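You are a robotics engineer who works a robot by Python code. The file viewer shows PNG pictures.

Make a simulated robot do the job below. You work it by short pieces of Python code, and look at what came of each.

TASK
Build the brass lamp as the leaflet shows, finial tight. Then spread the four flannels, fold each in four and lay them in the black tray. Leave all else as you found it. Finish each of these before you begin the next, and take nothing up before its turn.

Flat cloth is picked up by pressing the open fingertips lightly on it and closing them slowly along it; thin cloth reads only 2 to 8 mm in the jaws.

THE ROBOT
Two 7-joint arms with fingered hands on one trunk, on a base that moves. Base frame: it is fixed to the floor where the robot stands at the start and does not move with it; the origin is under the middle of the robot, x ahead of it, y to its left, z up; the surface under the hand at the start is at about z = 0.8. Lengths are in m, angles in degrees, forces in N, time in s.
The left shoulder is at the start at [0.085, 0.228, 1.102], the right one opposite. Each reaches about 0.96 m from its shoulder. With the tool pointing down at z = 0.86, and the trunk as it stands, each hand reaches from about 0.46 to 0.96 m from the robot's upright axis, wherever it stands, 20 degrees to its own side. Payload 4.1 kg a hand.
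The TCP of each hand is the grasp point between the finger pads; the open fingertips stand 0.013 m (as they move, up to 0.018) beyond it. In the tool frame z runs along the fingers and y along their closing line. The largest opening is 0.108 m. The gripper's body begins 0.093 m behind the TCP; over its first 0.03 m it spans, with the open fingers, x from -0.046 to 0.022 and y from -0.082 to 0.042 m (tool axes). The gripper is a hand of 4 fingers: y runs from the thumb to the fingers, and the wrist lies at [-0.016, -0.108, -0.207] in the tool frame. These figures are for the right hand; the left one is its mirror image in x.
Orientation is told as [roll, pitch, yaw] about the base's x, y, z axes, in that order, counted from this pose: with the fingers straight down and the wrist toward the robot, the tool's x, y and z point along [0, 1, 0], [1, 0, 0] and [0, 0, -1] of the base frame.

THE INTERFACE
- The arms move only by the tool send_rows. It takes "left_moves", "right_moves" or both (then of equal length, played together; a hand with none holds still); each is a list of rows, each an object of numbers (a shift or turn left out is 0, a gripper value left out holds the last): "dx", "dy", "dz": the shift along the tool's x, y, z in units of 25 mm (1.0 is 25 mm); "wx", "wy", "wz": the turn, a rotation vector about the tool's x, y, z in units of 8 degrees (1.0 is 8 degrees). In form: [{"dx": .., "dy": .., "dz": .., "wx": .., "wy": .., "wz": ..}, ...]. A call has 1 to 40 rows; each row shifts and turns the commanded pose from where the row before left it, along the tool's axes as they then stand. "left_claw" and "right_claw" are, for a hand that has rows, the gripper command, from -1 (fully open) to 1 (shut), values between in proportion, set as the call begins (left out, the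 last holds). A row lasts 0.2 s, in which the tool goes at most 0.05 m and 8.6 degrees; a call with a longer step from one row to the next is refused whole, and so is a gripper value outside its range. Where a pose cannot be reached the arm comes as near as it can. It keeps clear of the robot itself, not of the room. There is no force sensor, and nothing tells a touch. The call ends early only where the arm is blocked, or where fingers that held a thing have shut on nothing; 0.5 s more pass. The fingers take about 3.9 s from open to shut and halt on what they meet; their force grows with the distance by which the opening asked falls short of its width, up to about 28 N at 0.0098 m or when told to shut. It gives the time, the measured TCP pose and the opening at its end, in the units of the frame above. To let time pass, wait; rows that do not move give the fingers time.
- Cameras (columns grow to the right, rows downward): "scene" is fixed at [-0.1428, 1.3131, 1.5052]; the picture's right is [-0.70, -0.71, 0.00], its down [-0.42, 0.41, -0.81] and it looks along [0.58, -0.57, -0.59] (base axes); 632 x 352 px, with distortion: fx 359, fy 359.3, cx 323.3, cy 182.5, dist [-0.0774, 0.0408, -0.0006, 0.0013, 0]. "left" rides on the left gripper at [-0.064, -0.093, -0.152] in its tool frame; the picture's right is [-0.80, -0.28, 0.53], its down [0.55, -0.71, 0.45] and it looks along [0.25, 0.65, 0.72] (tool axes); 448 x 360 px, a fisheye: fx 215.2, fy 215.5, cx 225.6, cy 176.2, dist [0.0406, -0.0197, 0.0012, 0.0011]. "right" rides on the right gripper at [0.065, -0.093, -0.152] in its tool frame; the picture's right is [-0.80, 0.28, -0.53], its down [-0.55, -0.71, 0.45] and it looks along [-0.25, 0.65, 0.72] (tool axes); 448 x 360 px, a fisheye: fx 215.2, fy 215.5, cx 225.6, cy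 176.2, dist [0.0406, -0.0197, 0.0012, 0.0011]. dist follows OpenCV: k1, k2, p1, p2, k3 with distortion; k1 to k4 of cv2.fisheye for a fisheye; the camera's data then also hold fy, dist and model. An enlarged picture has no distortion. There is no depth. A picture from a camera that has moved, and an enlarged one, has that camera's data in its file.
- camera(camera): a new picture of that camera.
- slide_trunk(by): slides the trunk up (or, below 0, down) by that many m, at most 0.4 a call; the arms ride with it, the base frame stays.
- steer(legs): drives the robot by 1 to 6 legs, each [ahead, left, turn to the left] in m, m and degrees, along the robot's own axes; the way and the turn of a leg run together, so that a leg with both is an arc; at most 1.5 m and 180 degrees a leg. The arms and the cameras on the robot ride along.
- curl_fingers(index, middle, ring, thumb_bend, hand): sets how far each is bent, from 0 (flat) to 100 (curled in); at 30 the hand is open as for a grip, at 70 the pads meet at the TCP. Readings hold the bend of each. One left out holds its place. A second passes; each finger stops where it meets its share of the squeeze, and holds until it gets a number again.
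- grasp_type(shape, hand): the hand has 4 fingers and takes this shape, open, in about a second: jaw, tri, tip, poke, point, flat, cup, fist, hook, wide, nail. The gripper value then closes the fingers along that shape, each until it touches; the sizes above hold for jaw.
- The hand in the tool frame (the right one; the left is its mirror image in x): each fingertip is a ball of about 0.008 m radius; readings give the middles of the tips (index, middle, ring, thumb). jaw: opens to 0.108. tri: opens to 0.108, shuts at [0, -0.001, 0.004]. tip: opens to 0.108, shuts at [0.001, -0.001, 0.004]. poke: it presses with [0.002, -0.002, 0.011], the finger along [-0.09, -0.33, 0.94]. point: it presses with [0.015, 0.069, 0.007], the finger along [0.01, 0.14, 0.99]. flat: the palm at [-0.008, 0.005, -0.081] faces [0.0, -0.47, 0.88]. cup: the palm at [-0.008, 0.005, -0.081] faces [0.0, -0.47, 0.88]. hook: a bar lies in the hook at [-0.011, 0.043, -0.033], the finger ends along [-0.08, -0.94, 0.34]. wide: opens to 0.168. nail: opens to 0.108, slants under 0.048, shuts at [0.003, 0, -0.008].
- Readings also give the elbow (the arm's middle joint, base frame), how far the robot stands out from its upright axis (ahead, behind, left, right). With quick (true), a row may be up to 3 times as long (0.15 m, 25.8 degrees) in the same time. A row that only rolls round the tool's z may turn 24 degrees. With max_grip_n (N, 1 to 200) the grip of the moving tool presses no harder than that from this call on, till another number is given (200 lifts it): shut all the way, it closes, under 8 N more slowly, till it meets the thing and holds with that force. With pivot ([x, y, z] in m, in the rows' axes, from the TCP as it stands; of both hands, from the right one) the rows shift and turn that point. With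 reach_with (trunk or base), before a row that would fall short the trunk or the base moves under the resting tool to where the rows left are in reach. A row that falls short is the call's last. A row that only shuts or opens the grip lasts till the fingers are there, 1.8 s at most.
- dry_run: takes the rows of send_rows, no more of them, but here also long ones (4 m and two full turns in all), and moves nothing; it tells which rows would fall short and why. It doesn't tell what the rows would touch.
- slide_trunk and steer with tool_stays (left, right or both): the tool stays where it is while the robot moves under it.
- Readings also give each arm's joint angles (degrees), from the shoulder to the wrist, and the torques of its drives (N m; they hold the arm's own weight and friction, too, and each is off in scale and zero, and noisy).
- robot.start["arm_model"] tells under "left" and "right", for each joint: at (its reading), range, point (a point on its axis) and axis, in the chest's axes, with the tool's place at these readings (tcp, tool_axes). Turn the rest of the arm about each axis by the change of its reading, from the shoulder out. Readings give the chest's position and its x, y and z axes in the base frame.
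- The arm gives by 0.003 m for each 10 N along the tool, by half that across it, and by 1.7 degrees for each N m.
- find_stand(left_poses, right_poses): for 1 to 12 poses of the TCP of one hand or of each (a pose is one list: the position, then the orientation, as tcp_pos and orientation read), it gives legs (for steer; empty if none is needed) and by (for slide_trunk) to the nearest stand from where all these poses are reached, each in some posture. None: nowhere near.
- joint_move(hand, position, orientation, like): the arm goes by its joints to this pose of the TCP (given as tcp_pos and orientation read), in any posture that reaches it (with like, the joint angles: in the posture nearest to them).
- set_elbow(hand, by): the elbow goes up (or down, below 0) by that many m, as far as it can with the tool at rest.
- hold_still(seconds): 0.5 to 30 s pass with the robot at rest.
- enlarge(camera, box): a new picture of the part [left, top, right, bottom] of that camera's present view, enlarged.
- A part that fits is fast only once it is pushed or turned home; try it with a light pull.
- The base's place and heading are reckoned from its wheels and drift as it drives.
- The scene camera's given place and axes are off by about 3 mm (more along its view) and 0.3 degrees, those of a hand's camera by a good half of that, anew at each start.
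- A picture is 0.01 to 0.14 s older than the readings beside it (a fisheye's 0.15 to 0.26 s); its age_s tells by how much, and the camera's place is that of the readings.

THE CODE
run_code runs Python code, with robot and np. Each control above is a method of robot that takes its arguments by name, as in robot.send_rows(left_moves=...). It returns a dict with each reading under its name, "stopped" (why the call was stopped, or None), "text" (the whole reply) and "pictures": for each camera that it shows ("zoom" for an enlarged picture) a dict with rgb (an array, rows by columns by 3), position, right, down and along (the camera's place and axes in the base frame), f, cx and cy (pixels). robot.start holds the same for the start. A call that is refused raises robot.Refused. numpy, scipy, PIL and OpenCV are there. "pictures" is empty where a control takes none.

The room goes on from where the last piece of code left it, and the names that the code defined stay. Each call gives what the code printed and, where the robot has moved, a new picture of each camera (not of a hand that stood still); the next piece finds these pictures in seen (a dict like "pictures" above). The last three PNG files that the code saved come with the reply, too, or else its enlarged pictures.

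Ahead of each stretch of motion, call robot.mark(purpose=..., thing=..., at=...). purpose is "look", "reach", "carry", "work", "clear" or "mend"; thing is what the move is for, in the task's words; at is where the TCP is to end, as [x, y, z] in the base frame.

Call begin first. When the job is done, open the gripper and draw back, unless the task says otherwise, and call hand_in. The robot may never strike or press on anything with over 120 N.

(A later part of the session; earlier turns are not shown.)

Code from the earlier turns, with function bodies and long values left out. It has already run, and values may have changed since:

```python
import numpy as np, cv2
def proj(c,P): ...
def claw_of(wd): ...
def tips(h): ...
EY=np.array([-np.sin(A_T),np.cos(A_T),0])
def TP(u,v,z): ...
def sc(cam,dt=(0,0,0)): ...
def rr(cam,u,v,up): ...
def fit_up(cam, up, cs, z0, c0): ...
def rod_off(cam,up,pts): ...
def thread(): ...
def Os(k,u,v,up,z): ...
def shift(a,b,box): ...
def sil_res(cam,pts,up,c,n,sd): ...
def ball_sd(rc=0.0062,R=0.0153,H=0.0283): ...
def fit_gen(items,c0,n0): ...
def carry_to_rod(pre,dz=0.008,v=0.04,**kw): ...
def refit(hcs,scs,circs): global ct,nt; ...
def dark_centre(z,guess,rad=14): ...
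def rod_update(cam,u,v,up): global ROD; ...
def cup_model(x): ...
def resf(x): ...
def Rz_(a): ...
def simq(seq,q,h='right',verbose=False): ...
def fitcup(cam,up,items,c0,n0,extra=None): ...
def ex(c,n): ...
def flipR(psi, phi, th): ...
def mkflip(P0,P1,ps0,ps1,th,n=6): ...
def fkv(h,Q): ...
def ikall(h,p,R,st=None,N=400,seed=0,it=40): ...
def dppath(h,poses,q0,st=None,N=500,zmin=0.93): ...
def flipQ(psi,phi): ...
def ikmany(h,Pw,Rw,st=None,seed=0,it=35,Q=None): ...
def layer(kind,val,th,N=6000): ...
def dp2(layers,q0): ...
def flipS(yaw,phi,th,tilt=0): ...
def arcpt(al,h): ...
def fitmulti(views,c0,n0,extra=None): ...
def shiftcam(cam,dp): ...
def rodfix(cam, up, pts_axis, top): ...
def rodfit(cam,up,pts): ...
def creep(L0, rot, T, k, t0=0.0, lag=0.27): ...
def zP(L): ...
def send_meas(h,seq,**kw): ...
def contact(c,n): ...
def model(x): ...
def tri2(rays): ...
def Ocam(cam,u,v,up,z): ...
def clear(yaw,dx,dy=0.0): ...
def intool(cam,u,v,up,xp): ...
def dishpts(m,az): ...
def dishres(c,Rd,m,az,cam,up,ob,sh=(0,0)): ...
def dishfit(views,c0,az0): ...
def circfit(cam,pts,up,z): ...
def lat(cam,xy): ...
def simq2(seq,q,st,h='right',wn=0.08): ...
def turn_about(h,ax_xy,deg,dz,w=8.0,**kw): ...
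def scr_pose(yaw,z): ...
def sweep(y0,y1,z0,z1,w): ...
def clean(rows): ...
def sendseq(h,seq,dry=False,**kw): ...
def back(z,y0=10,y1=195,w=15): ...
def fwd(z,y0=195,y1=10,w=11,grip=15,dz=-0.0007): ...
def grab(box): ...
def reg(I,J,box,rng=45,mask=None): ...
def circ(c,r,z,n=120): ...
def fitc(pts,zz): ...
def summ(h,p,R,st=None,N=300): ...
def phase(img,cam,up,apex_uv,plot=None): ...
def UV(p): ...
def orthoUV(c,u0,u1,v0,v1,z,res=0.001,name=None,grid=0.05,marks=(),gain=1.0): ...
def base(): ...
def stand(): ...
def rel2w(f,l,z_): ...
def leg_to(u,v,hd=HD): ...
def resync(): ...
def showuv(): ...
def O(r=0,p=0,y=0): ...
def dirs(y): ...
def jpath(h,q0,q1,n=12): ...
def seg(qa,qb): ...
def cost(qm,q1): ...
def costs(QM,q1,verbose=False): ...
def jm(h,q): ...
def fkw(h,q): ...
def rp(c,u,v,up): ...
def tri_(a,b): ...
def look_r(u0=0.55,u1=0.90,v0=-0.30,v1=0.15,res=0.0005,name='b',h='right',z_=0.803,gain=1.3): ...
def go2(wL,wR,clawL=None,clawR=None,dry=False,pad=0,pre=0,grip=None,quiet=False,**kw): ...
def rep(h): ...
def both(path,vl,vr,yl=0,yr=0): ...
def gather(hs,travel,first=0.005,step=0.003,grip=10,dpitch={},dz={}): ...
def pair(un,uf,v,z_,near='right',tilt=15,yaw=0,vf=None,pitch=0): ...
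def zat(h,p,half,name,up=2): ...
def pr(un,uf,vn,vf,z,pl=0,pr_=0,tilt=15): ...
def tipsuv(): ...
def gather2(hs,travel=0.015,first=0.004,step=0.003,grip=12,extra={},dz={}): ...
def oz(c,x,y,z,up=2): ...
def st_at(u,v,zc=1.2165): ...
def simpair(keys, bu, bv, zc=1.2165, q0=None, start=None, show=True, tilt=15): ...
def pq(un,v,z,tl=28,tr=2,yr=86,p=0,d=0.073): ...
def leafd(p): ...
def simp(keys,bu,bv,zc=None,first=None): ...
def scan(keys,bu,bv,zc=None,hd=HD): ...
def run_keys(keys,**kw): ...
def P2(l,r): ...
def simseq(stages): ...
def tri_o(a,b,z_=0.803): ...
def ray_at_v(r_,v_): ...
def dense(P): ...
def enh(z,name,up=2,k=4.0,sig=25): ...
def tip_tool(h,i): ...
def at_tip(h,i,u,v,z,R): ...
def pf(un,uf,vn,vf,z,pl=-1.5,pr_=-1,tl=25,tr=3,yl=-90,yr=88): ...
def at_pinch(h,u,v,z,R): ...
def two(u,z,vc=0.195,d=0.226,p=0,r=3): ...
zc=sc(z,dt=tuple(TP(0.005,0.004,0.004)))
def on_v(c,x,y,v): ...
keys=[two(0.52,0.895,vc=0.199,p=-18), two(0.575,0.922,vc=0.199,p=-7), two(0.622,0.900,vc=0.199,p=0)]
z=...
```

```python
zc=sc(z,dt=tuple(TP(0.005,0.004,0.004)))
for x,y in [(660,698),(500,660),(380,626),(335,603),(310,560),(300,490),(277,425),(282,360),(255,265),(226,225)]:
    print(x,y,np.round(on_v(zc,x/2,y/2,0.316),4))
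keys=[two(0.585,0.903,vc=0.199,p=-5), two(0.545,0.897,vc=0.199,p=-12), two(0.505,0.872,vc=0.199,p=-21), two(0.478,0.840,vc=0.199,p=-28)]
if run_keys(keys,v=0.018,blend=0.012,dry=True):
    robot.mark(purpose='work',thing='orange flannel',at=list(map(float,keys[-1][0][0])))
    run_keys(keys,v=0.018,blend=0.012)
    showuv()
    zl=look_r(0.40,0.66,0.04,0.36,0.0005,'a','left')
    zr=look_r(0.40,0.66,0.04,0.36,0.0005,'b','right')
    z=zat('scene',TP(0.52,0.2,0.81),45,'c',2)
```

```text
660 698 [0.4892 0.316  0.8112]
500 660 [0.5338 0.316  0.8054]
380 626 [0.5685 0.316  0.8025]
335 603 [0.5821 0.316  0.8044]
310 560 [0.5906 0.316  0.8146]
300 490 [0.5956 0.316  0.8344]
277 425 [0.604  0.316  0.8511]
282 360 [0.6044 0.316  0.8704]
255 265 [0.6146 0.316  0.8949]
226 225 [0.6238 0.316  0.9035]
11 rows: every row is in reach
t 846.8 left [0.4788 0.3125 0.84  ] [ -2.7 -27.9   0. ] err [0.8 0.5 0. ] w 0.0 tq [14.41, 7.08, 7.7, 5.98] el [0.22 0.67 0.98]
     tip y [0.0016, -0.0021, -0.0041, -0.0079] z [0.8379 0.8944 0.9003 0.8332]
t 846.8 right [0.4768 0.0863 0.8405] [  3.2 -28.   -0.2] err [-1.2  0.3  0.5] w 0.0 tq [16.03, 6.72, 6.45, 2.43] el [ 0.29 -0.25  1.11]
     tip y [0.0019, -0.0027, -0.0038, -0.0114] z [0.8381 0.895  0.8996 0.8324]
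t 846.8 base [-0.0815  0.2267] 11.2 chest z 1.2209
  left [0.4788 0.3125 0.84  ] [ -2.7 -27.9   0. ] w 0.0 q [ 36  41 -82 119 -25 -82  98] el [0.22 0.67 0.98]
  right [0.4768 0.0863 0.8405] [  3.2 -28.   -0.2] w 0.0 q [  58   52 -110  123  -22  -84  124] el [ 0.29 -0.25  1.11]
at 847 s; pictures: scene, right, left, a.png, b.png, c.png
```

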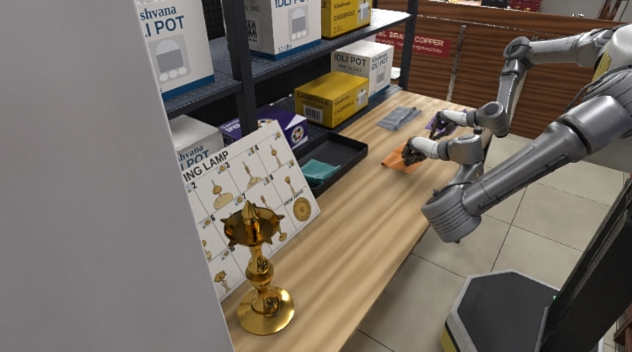

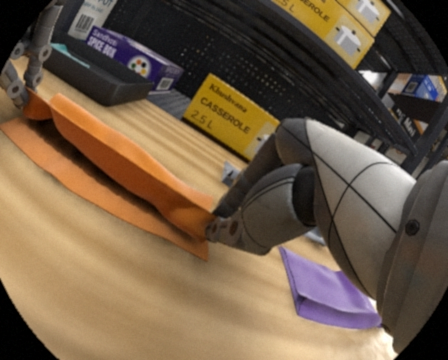

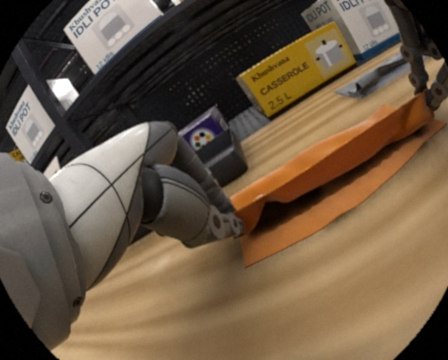

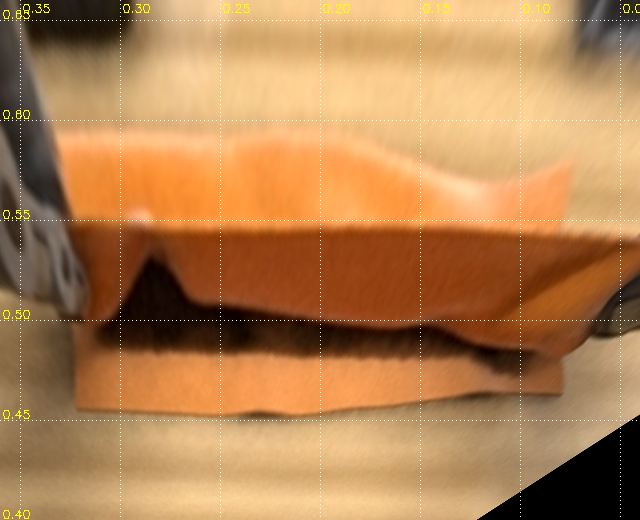

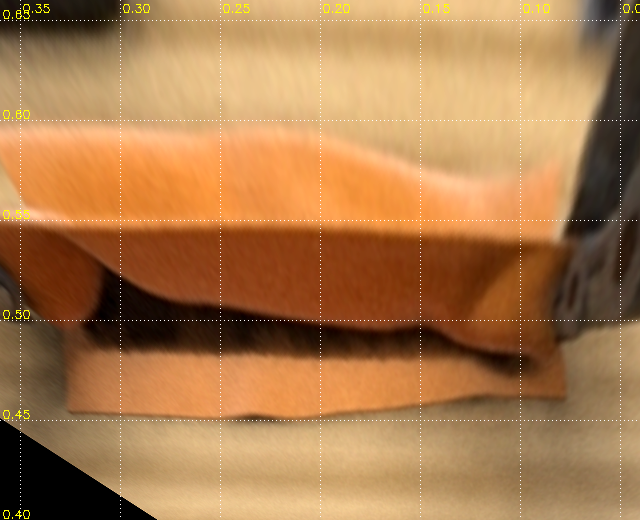

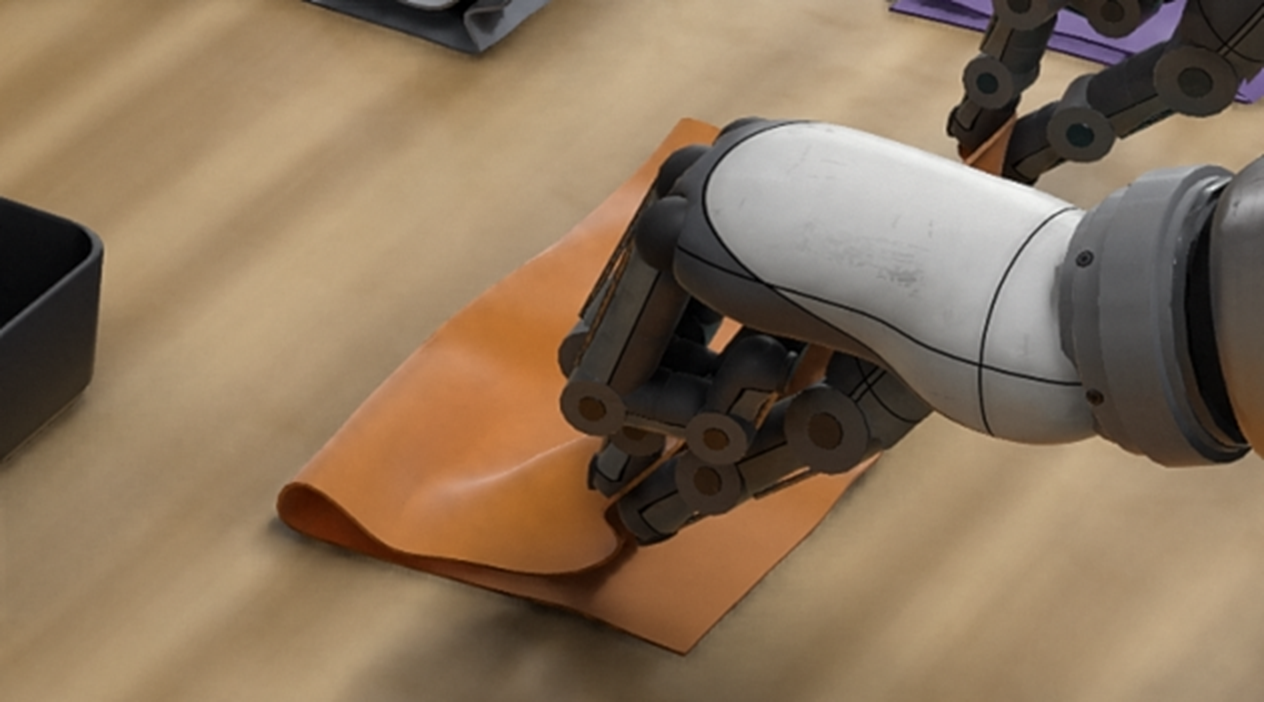

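```python
keys=[P2((0.459,0.3125,0.824,-3,-33,0),(0.453,0.086,0.824,3,-33,0))]
if run_keys(keys,v=0.01,dry=True):
    robot.mark(purpose='work',thing='orange flannel',at=list(map(float,keys[-1][0][0])))
    run_keys(keys,v=0.01)
    showuv()
    zl=look_r(0.40,0.66,0.04,0.36,0.0005,'a','left')
    zr=zat('left',TP(0.50,0.10,0.81),60,'b',2)
    z=zat('scene',TP(0.52,0.2,0.81),45,'c',2)
```

```text
4 rows: every row is in reach
t 848.1 left [0.4602 0.3122 0.8241] [ -3.2 -32.8   0.3] err [ 1.2 -0.3  0.1] w 0.0 tq [12.79, 7.14, 7.13, 6.62] el [0.2  0.67 0.97]
     tip y [0.0016, -0.0021, -0.0041, -0.0079] z [0.8223 0.8756 0.8808 0.8169]
t 848.1 right [0.4528 0.086  0.8242] [  3.2 -33.   -0.3] err [-0.2  0.   0.2] w 0.0 tq [14.9, 6.88, 6.25, 3.42] el [ 0.28 -0.24  1.08]
     tip y [0.0019, -0.0027, -0.0038, -0.0114] z [0.8221 0.8757 0.88   0.8154]
t 848.1 base [-0.0815  0.2267] 11.2 chest z 1.2212
  left [0.4602 0.3122 0.8241] [ -3.2 -32.8   0.3] w 0.0 q [ 33  40 -84 117 -36 -82 102] el [0.2  0.67 0.97]
  right [0.4528 0.086  0.8242] [  3.2 -33.   -0.3] w 0.0 q [  54   49 -113  121  -31  -90  126] el [ 0.28 -0.24  1.08]
at 848 s; pictures: scene, right, left, a.png, b.png, c.png
```

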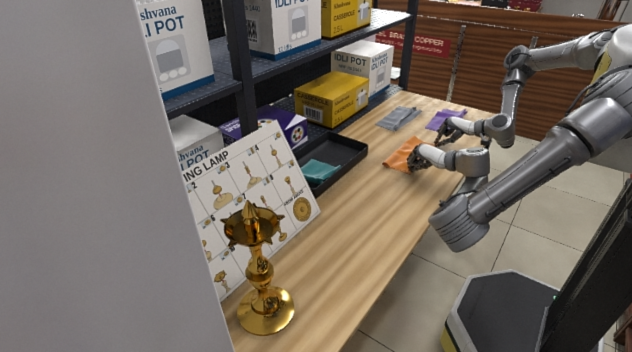

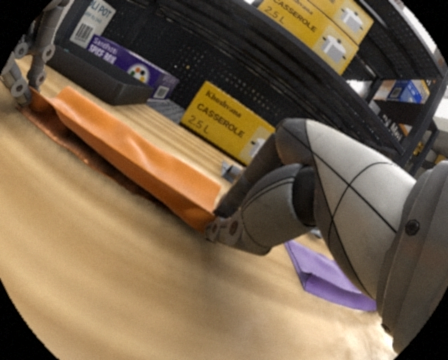

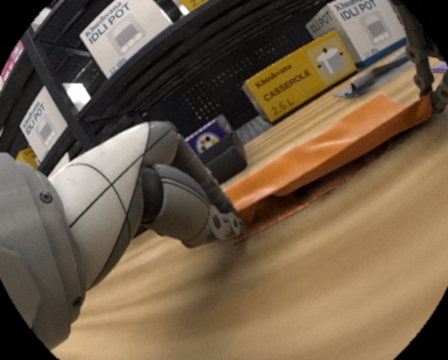

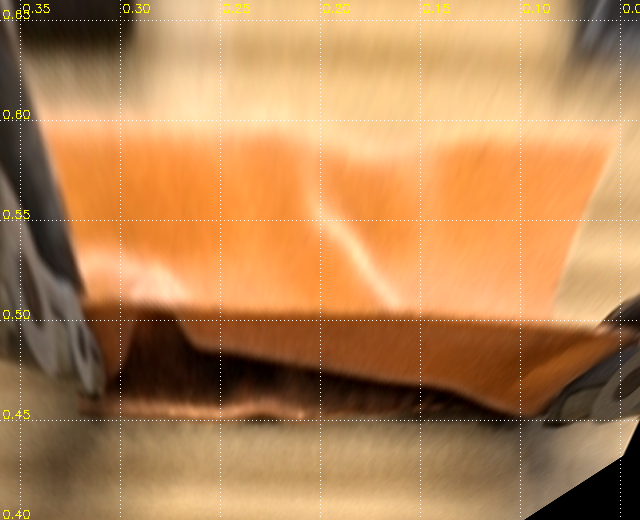

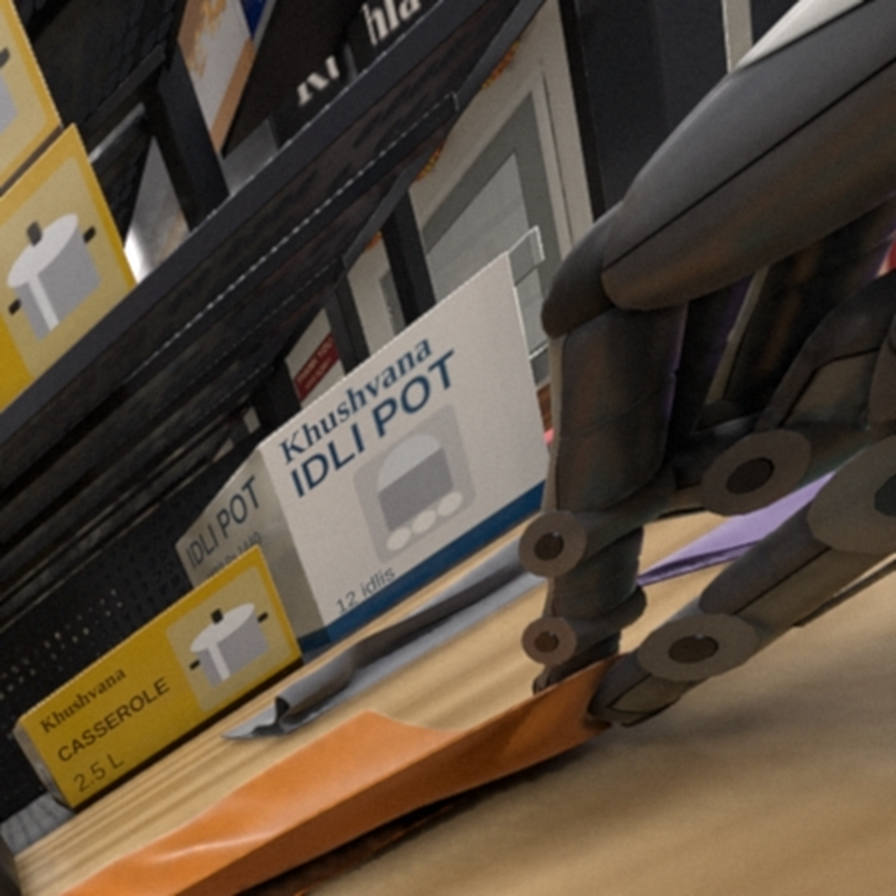

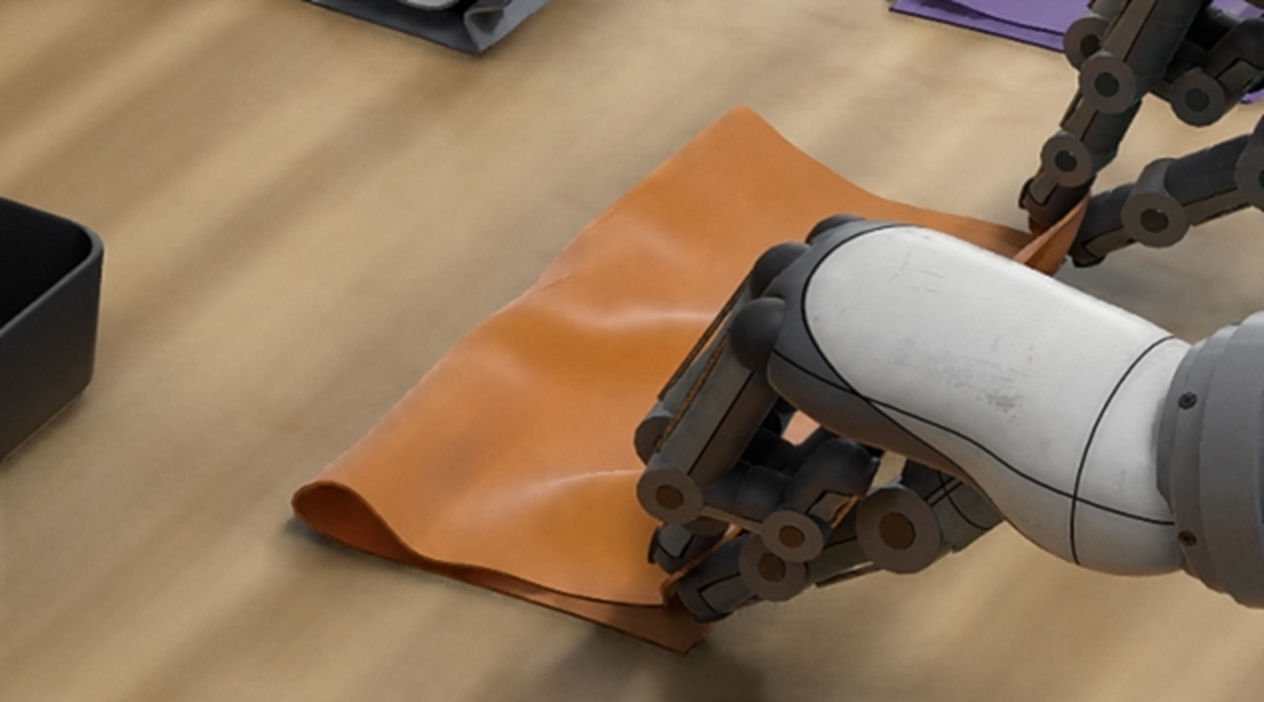

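```python
zc=sc(z,dt=tuple(TP(0.005,0.004,0.004)))
zL=zr
zR=zat('right',TP(0.51,0.10,0.81),70,'a',2)
zR2=zat('right',TP(0.50,0.30,0.81),45,'b',2)
print(tri_(rp(zc,742,106,2),rp(zL,372,712,2)))
print(tri_(rp(zc,1088,195,2),rp(zL,617,657,2)))
print('hem L',oz(zc,688,653,0.8015), np.round(on_v(zc,688/2,653/2,0.322),4))
tipsuv()
```

```text
(array([0.5558, 0.0707, 0.8175]), np.float64(6.8))
(array([0.4488, 0.083 , 0.8298]), np.float64(6.3))
hem L [0.4585 0.3048 0.8015] [0.4522 0.322  0.8134]
left index [0.4633 0.31   0.8223] thumb [0.4555 0.3104 0.8169]
right index [0.4565 0.0891 0.8221] thumb [0.445  0.0874 0.8154]
at 848 s; pictures: a.png, b.png
```

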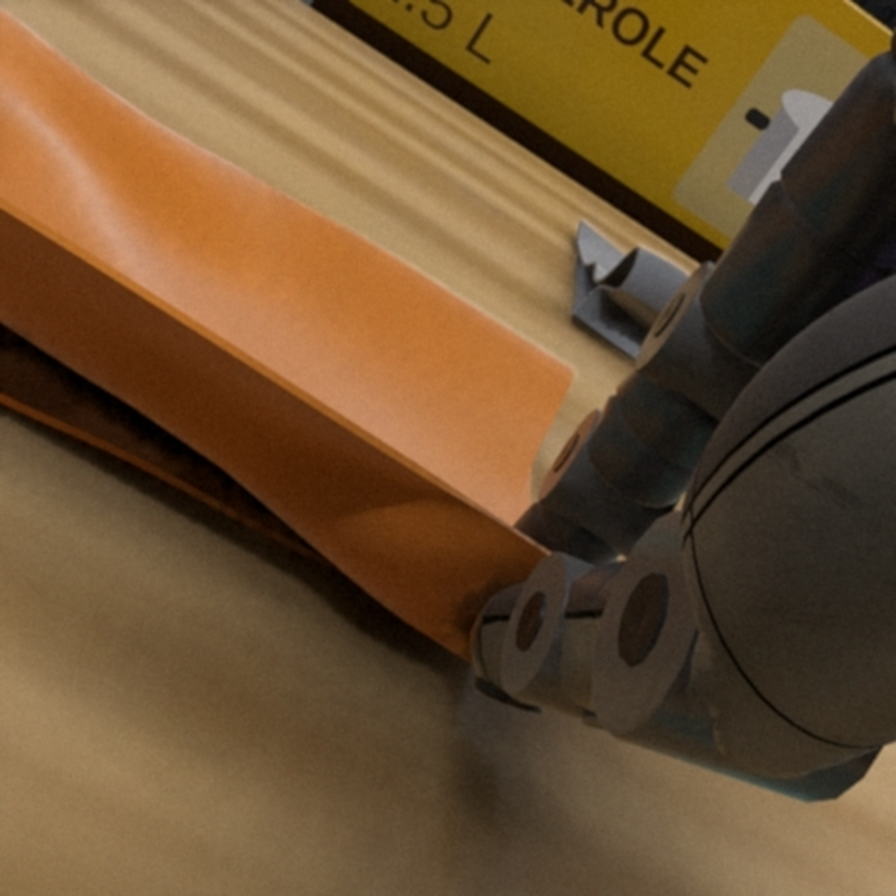

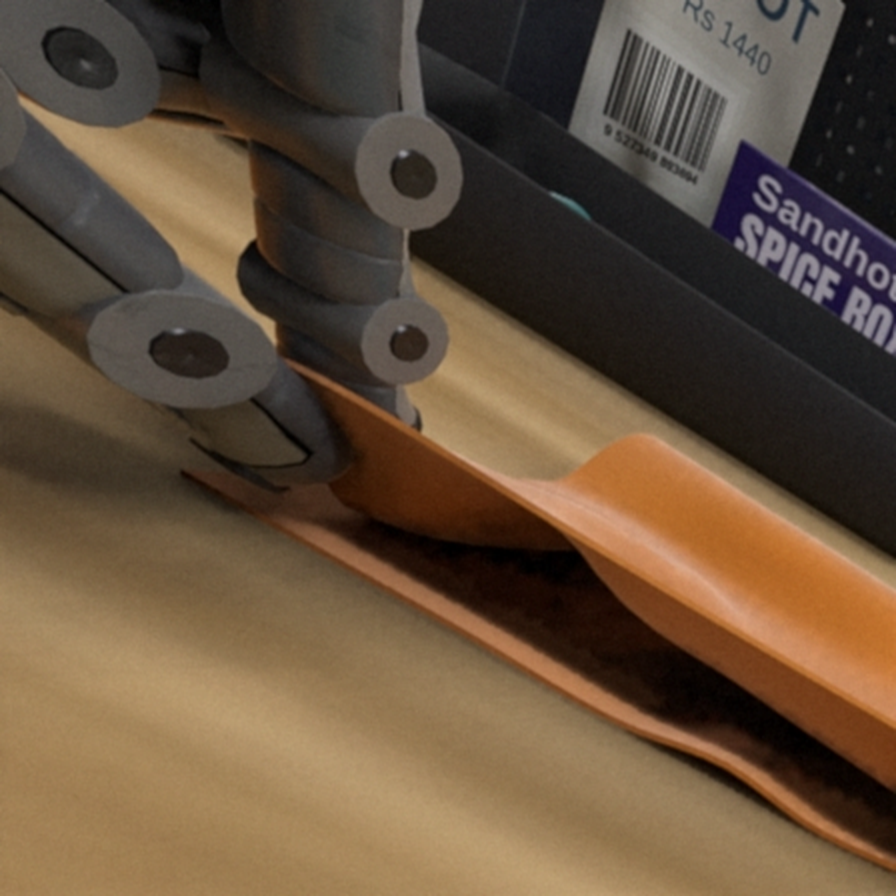

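```python
def K(ul,ur,z,p): return P2((ul,0.3125,z,-3,p,0),(ur,0.087,z,3,p,0))
keys=[K(0.49,0.49,0.875,-25),K(0.54,0.545,0.912,-16),K(0.59,0.60,0.908,-10),K(0.575,0.585,0.888,-14),K(0.53,0.545,0.873,-22),K(0.495,0.512,0.850,-29),K(0.477,0.494,0.829,-33)]
if run_keys(keys,v=0.02,blend=0.01,dry=True):
    robot.mark(purpose='mend',thing='orange flannel',at=list(map(float,keys[-1][0][0])))
    run_keys(keys,v=0.02,blend=0.01)
    showuv()
    zl=look_r(0.40,0.66,0.04,0.36,0.0005,'a','left')
    zL=zat('left',TP(0.50,0.10,0.81),60,'b',2)
    z=zat('scene',TP(0.52,0.2,0.81),45,'c',2)
```

```text
18 rows: every row is in reach
t 852.3 left [0.4775 0.3128 0.8294] [ -2.6 -33.   -0.1] err [0.5 0.3 0.4] w 0.0 tq [13.81, 6.86, 7.32, 6.74] el [0.21 0.67 0.97]
     tip y [0.0027, -0.0021, -0.0041, -0.0079] z [0.8272 0.8808 0.8862 0.8221]
t 852.3 right [0.4932 0.0868 0.8286] [  2.9 -32.8  -0.1] err [-0.8 -0.2 -0.4] w 0.0 tq [15.89, 7.86, 7.15, 2.45] el [ 0.28 -0.24  1.09]
     tip y [0.0019, -0.0027, -0.0038, -0.0114] z [0.8265 0.8803 0.8847 0.8198]
t 852.3 base [-0.0815  0.2267] 11.2 chest z 1.2214
  left [0.4775 0.3128 0.8294] [ -2.6 -33.   -0.1] w 0.0 q [ 34  40 -83 115 -34 -80 100] el [0.21 0.67 0.97]
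  right [0.4932 0.0868 0.8286] [  2.9 -32.8  -0.1] w 0.0 q [  55   50 -109  117  -28  -84  125] el [ 0.28 -0.24  1.09]
at 852 s; pictures: scene, right, left, a.png, b.png, c.png
```

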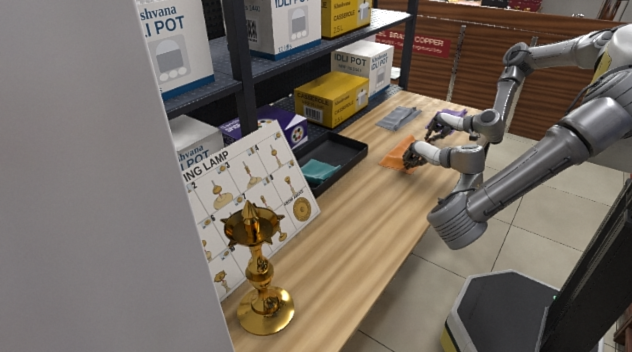

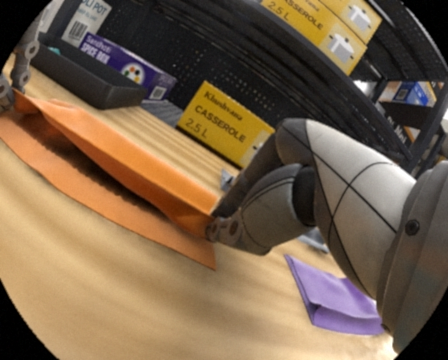

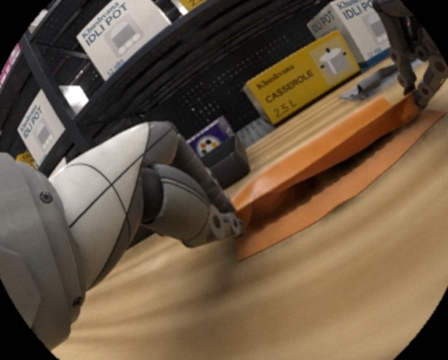

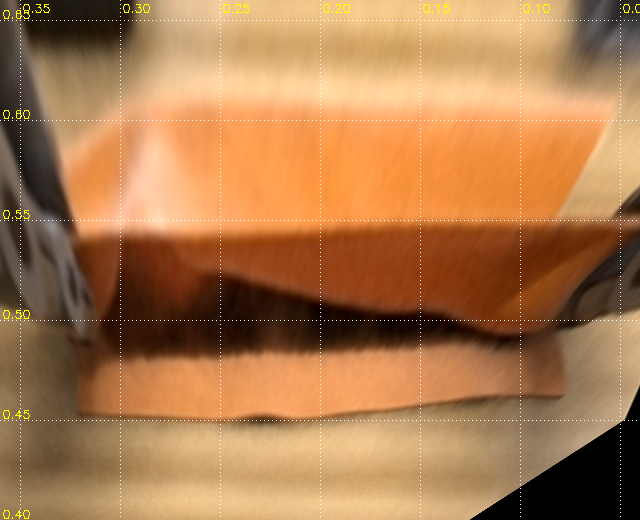

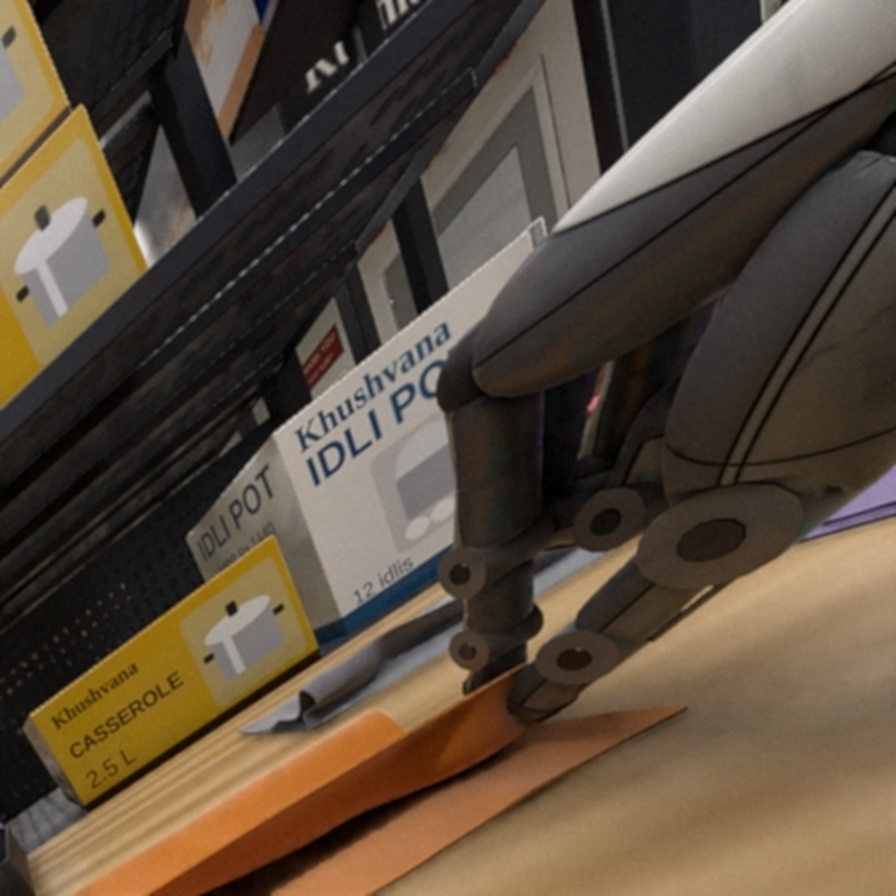

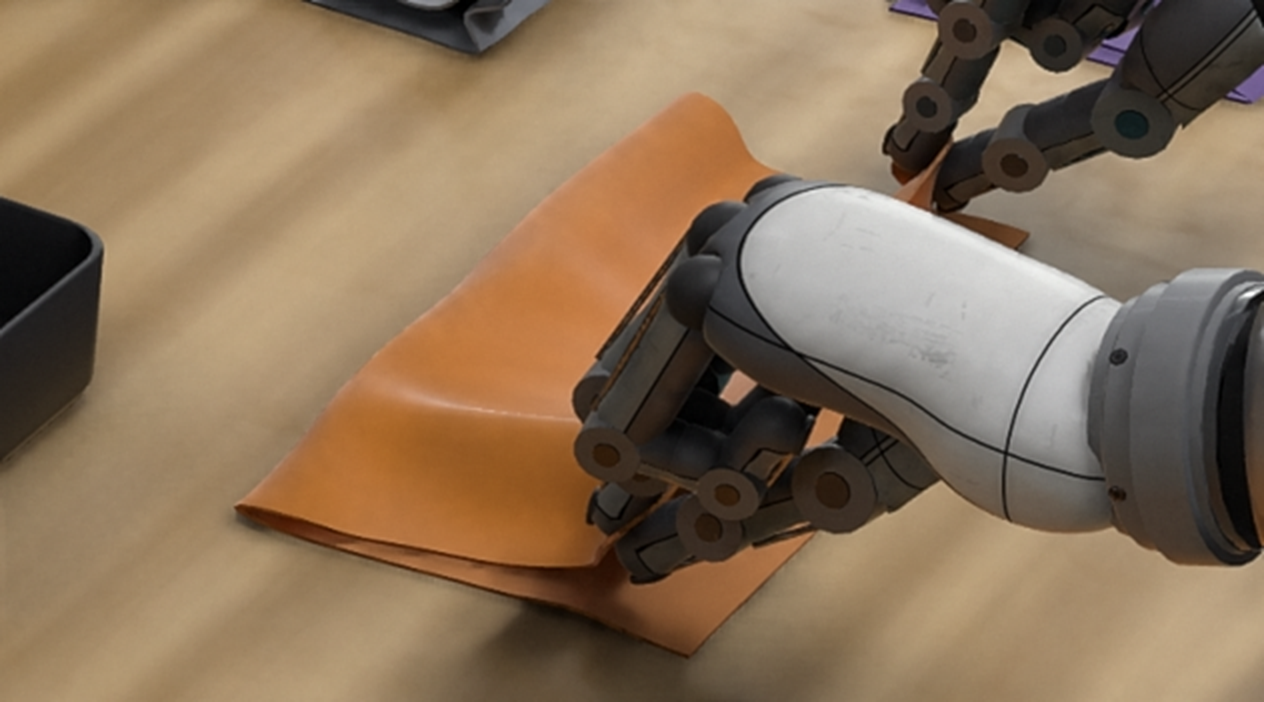

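```python
robot.mark(purpose='clear',thing='orange flannel',at=list(map(float,TP(0.44,0.3125,0.90))))
c=claw_of(0.028)
run_keys([K(0.470,0.484,0.831,-33)],v=0.003,clawL=c,clawR=c,quiet=True)
run_keys([K(0.445,0.452,0.830,-33),K(0.43,0.435,0.85,-28),K(0.44,0.44,0.90,-12)],v=0.014,blend=0.008)
showuv()
zl=look_r(0.40,0.66,0.04,0.36,0.0005,'a','left')
zr=look_r(0.40,0.66,0.04,0.36,0.0005,'b','right')
z=zat('scene',TP(0.52,0.2,0.81),45,'c',2)
```

```text
t 856.6 left [0.4407 0.3124 0.9003] [ -2.9 -12.2  -0.2] err [ 0.7 -0.1  0.3] w 0.0309 tq [14.42, 6.31, 7.6, 5.79] el [0.25 0.67 1.  ]
     tip y [0.0216, -0.0047, -0.0073, -0.0234] z [0.9007 0.9492 0.9559 0.8919]
t 856.6 right [0.4394 0.0876 0.8996] [  3.1 -12.   -0.2] err [-0.6  0.6 -0.4] w 0.0312 tq [15.43, 5.69, 7.53, 2.36] el [ 0.29 -0.27  1.17]
     tip y [0.0218, -0.0035, -0.0079, -0.0226] z [0.9003 0.9481 0.9547 0.8914]
t 856.6 base [-0.0815  0.2267] 11.2 chest z 1.2202
  left [0.4407 0.3124 0.9003] [ -2.9 -12.2  -0.2] w 0.0309 q [ 40  41 -72 135   0 -96  88] el [0.25 0.67 1.  ]
  right [0.4394 0.0876 0.8996] [  3.1 -12.   -0.2] w 0.0312 q [  65   58 -102  139    3  -84  115] el [ 0.29 -0.27  1.17]
at 857 s; pictures: scene, right, left, a.png, b.png, c.png
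```

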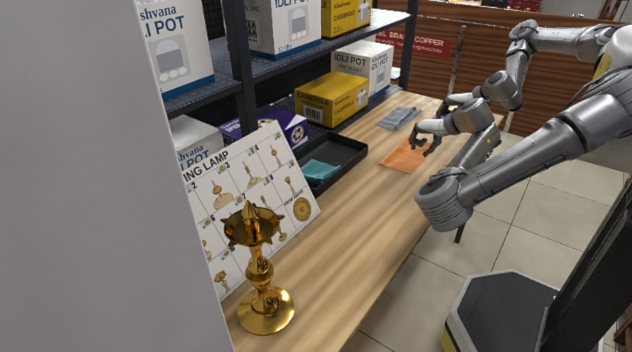

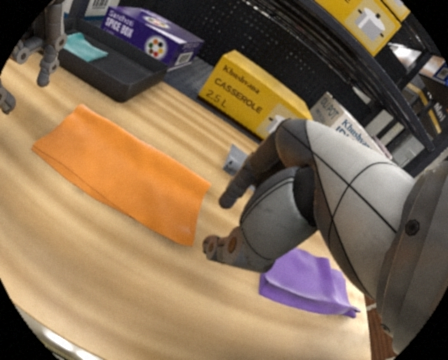

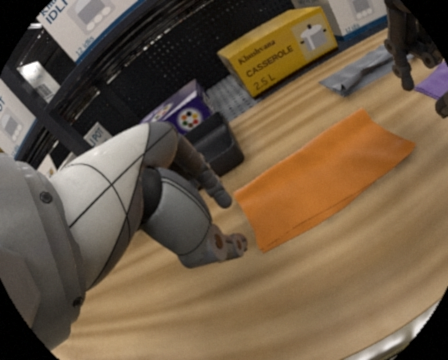

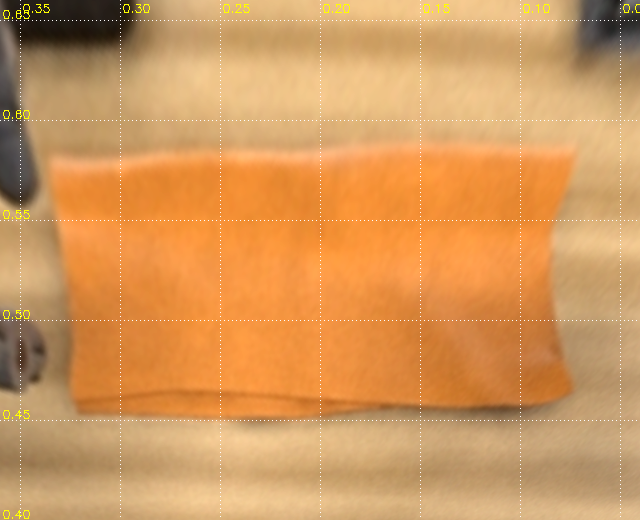

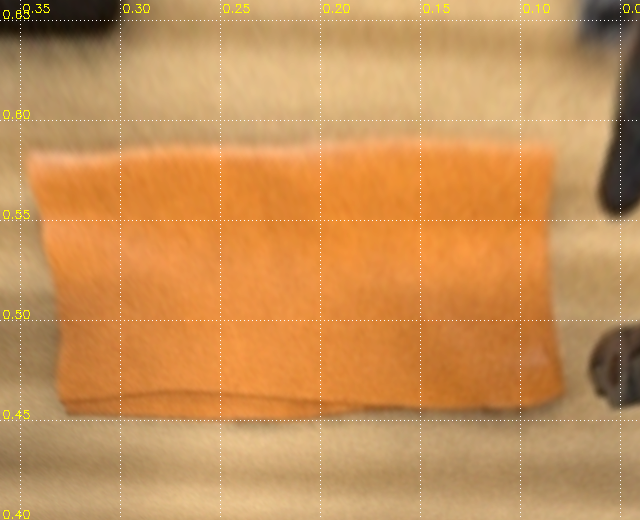

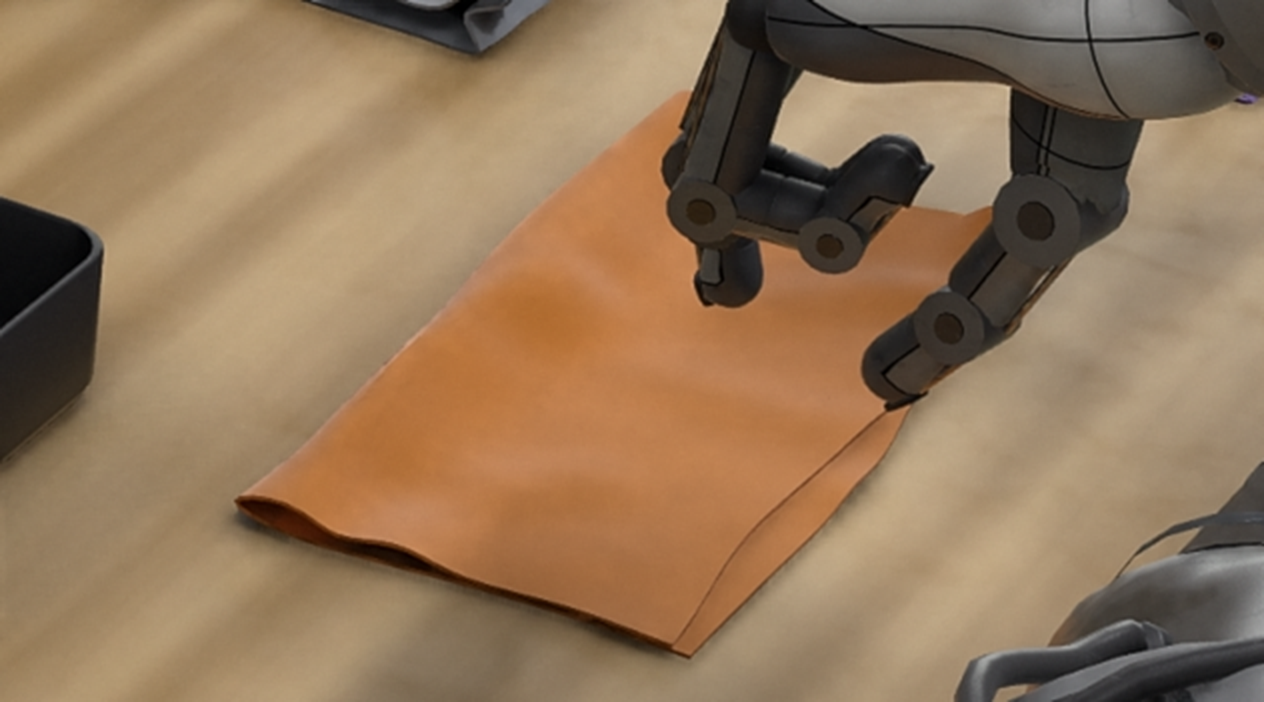

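```python
pre=pf(0.478,0.553,0.203,0.203,0.86,tl=22,tr=10)
dn=pf(0.478,0.553,0.203,0.203,0.811,tl=22,tr=10)
up=pq(0.49,0.203,0.99,tl=24,tr=6,yr=86)
lay=[pq(0.685,0.45,0.975,tl=27,tr=1,yr=84),pq(0.685,0.445,0.925,tl=27,tr=1,yr=84),pq(0.685,0.325,0.835,tl=27,tr=1,yr=84)]
for bu,bv in [(-0.08,0.227),(0.0,0.25),(0.085,0.28)]:
    print('=====')
    simseq([(bu,bv,[pre,dn,up]),(0.085,0.30,lay)])
```

```text
=====
base -0.08 0.227
   left [0.478 0.203 0.86 ] e 0.000 m 10 q [ 65.  44. -91. 117.  33. -37.  14.] el [0.34 0.64 1.13] wr [0.42 0.32 1.06]
   left [0.478 0.203 0.811] e 0.000 m 27 q [ 58.  41. -88. 113.  31. -36.   9.] el [0.32 0.63 1.09] wr [0.42 0.32 1.01]
   left [0.49  0.203 0.99 ] e 0.000 m 18 q [ 73.  47. -78. 126.  51. -49.   7.] el [0.35 0.65 1.2 ] wr [0.42 0.31 1.19]
   right [0.553 0.203 0.86 ] e 0.000 m 6 q [ 72.  37. -78.  83. 112. -52. -38.] el [ 0.37 -0.14  1.16] wr [0.6  0.09 1.06]
   right [0.553 0.203 0.811] e 0.000 m 54 q [ 64.  33. -71.  79. 105. -55. -40.] el [ 0.36 -0.13  1.11] wr [0.6  0.09 1.01]
   right [0.563 0.203 0.99 ] e 0.000 m 49 q [ 71.  41. -59.  93. 101. -66. -23.] el [ 0.36 -0.16  1.18] wr [0.59 0.09 1.19]
base 0.085 0.3
   left [0.685 0.45  0.975] e 0.000 m 16 q [ 65.  70. -75. 127.  65. -35. -19.] el [0.41 0.84 1.22] wr [0.61 0.56 1.17]
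   left [0.685 0.445 0.925] e 0.000 m 17 q [ 58.  66. -74. 125.  58. -35. -18.] el [0.41 0.83 1.18] wr [0.61 0.55 1.12]
   left [0.685 0.325 0.835] e 0.000 m 20 q [ 49.  43. -73. 113.  39. -43. -11.] el [0.45 0.74 1.06] wr [0.61 0.43 1.03]
   right [0.758 0.45  0.975] e 0.000 m 41 q [ 78.  18. -63.  74.  88. -61. -17.] el [0.56 0.07 1.17] wr [0.77 0.34 1.18]
   right [0.758 0.445 0.925] e 0.000 m 40 q [ 74.  17. -64.  73.  86. -58. -20.] el [0.55 0.07 1.14] wr [0.77 0.34 1.13]
   right [0.758 0.325 0.835] e 0.000 m 40 q [ 62.  27. -63.  79.  85. -56. -30.] el [ 0.52 -0.02  1.08] wr [0.77 0.22 1.04]
=====
base 0.0 0.25
   left [0.478 0.203 0.86 ] e 0.000 m 9 q [ 60.  40. -91. 127.  22. -48.  22.] el [0.41 0.65 1.1 ] wr [0.42 0.32 1.06]
   left [0.478 0.203 0.811] e 0.000 m 18 q [ 53.  38. -90. 122.  19. -46.  17.] el [0.39 0.65 1.05] wr [0.42 0.32 1.01]
   left [0.49  0.203 0.99 ] e 0.000 m 8 q [ 71.  44. -79. 136.  41. -59.  19.] el [0.43 0.65 1.17] wr [0.42 0.31 1.19]
   right [0.553 0.203 0.86 ] e 0.000 m 6 q [ 76.  48. -90. 104. 110. -38. -29.] el [ 0.43 -0.17  1.21] wr [0.6  0.09 1.06]
   right [0.553 0.203 0.811] e 0.000 m 40 q [ 66.  45. -83. 101. 102. -41. -29.] el [ 0.42 -0.17  1.14] wr [0.6  0.09 1.01]
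   right [0.563 0.203 0.99 ] e 0.000 m 31 q [ 72.  52. -67. 113. 100. -56. -14.] el [ 0.41 -0.2   1.21] wr [0.59 0.09 1.19]
base 0.085 0.3
   left [0.685 0.45  0.975] e 0.000 m 7 q [ 66.  70. -77. 127.  65. -34. -18.] el [0.41 0.84 1.23] wr [0.61 0.56 1.17]
   left [0.685 0.445 0.925] e 0.000 m 17 q [ 59.  66. -76. 125.  57. -34. -17.] el [0.42 0.83 1.18] wr [0.61 0.55 1.12]
   left [0.685 0.325 0.835] e 0.000 m 20 q [ 50.  44. -74. 113.  39. -42. -10.] el [0.45 0.74 1.06] wr [0.61 0.43 1.03]
   right [0.758 0.45  0.975] e 0.000 m 32 q [ 79.  19. -66.  75.  90. -59. -17.] el [0.56 0.07 1.18] wr [0.77 0.34 1.18]
   right [0.758 0.445 0.925] e 0.000 m 40 q [ 75.  17. -66.  73.  87. -57. -20.] el [0.55 0.07 1.14] wr [0.77 0.34 1.13]
   right [0.758 0.325 0.835] e 0.000 m 41 q [ 62.  27. -64.  79.  86. -55. -30.] el [ 0.52 -0.02  1.08] wr [0.77 0.22 1.04]
=====
base 0.085 0.28
   left [0.478 0.203 0.86 ] e 0.000 m 7 q [ 55.  33. -93. 135.  13. -63.  28.] el [0.49 0.65 1.05] wr [0.42 0.32 1.06]
   left [0.478 0.203 0.811] e 0.000 m 10 q [ 48.  32. -94. 129.   8. -59.  23.] el [0.46 0.65 1.01] wr [0.42 0.32 1.01]
   left [0.49  0.203 0.99 ] e 0.019 m 1 q [ 69.  34. -81. 143.  32. -73.  30.] el [0.53 0.63 1.14] wr [0.43 0.31 1.18]
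   right [0.553 0.203 0.86 ] e 0.000 m 6 q [  87.   54. -110.  123.  100.  -19.  -17.] el [ 0.5  -0.16  1.27] wr [0.6  0.09 1.06]
   right [0.553 0.203 0.811] e 0.000 m 22 q [  72.   53. -100.  119.   91.  -26.  -16.] el [ 0.49 -0.18  1.19] wr [0.6  0.09 1.01]
   right [0.563 0.203 0.99 ] e 0.000 m 13 q [ 76.  64. -77. 131.  96. -45.  -5.] el [ 0.46 -0.22  1.25] wr [0.59 0.09 1.19]
base 0.085 0.3
   left [0.685 0.45  0.975] e 0.020 m 1 q [ 69.  71. -81. 127.  64. -32. -16.] el [0.42 0.83 1.24] wr [0.61 0.56 1.17]
   left [0.685 0.445 0.925] e 0.000 m 17 q [ 61.  67. -79. 125.  56. -32. -16.] el [0.42 0.83 1.19] wr [0.61 0.55 1.12]
   left [0.685 0.325 0.835] e 0.000 m 20 q [ 51.  44. -75. 113.  38. -41.  -9.] el [0.46 0.74 1.07] wr [0.61 0.43 1.03]
   right [0.758 0.45  0.975] e 0.000 m 14 q [ 81.  19. -68.  75.  92. -57. -17.] el [0.56 0.06 1.19] wr [0.77 0.34 1.18]
   right [0.758 0.445 0.925] e 0.000 m 40 q [ 76.  17. -68.  73.  89. -55. -20.] el [0.55 0.06 1.15] wr [0.77 0.34 1.13]
   right [0.758 0.325 0.835] e 0.000 m 41 q [ 63.  27. -65.  79.  86. -55. -30.] el [ 0.52 -0.02  1.09] wr [0.77 0.22 1.04]
at 857 s; pictures: none, as the robot has not moved
```

```python
k1=P2((0.468,0.29,0.885,14,-3,-80),(0.55,0.115,0.885,8,-3,78))
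k2=pf(0.484,0.554,0.203,0.203,0.828,pl=-1.5,pr_=-1,tl=20,tr=10)
if run_keys([k1,k2],v=0.03,w=7.5,blend=0.02,dry=True):
    robot.mark(purpose='reach',thing='orange flannel',at=list(map(float,k2[0][0])))
    run_keys([k1,k2],v=0.03,w=7.5,blend=0.02,clawL=claw_of(0.044),clawR=claw_of(0.034))
    showuv(); tipsuv()
    zl=look_r(0.40,0.66,0.04,0.36,0.0005,'a','left')
    zr=look_r(0.40,0.66,0.04,0.36,0.0005,'b','right')
    z=zat('scene',TP(0.52,0.2,0.83),45,'c',2)
```

```text
16 rows: every row is in reach
t 860.8 left [0.4845 0.2035 0.8276] [ 19.8  -1.5 -89.7] err [ 0.5  0.5 -0.4] w 0.0439 tq [19.55, 7.65, 9.69, 3.49] el [0.34 0.63 1.14]
     tip y [0.0294, -0.0047, -0.0073, -0.0303] z [0.825  0.8788 0.8928 0.8241]
t 860.8 right [0.5541 0.2028 0.8281] [10.1 -1.2 87.9] err [ 0.1 -0.2  0.1] w 0.0347 tq [24.55, 5.98, 6.67, -4.85] el [ 0.39 -0.08  1.24]
     tip y [0.0237, -0.0035, -0.0079, -0.0249] z [0.8242 0.8764 0.8818 0.8244]
t 860.8 base [-0.0815  0.2267] 11.2 chest z 1.2181
  left [0.4845 0.2035 0.8276] [ 19.8  -1.5 -89.7] w 0.0439 q [ 68  42 -96 113  32 -31  17] el [0.34 0.63 1.14]
  right [0.5541 0.2028 0.8281] [10.1 -1.2 87.9] w 0.0347 q [  89   32 -131   71    8   37   81] el [ 0.39 -0.08  1.24]
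left index [0.4856 0.1741 0.825 ] thumb [0.4869 0.2338 0.8241]
right index [0.5539 0.2266 0.8242] thumb [0.5545 0.1779 0.8244]
at 861 s; pictures: scene, right, left, a.png, b.png, c.png
```

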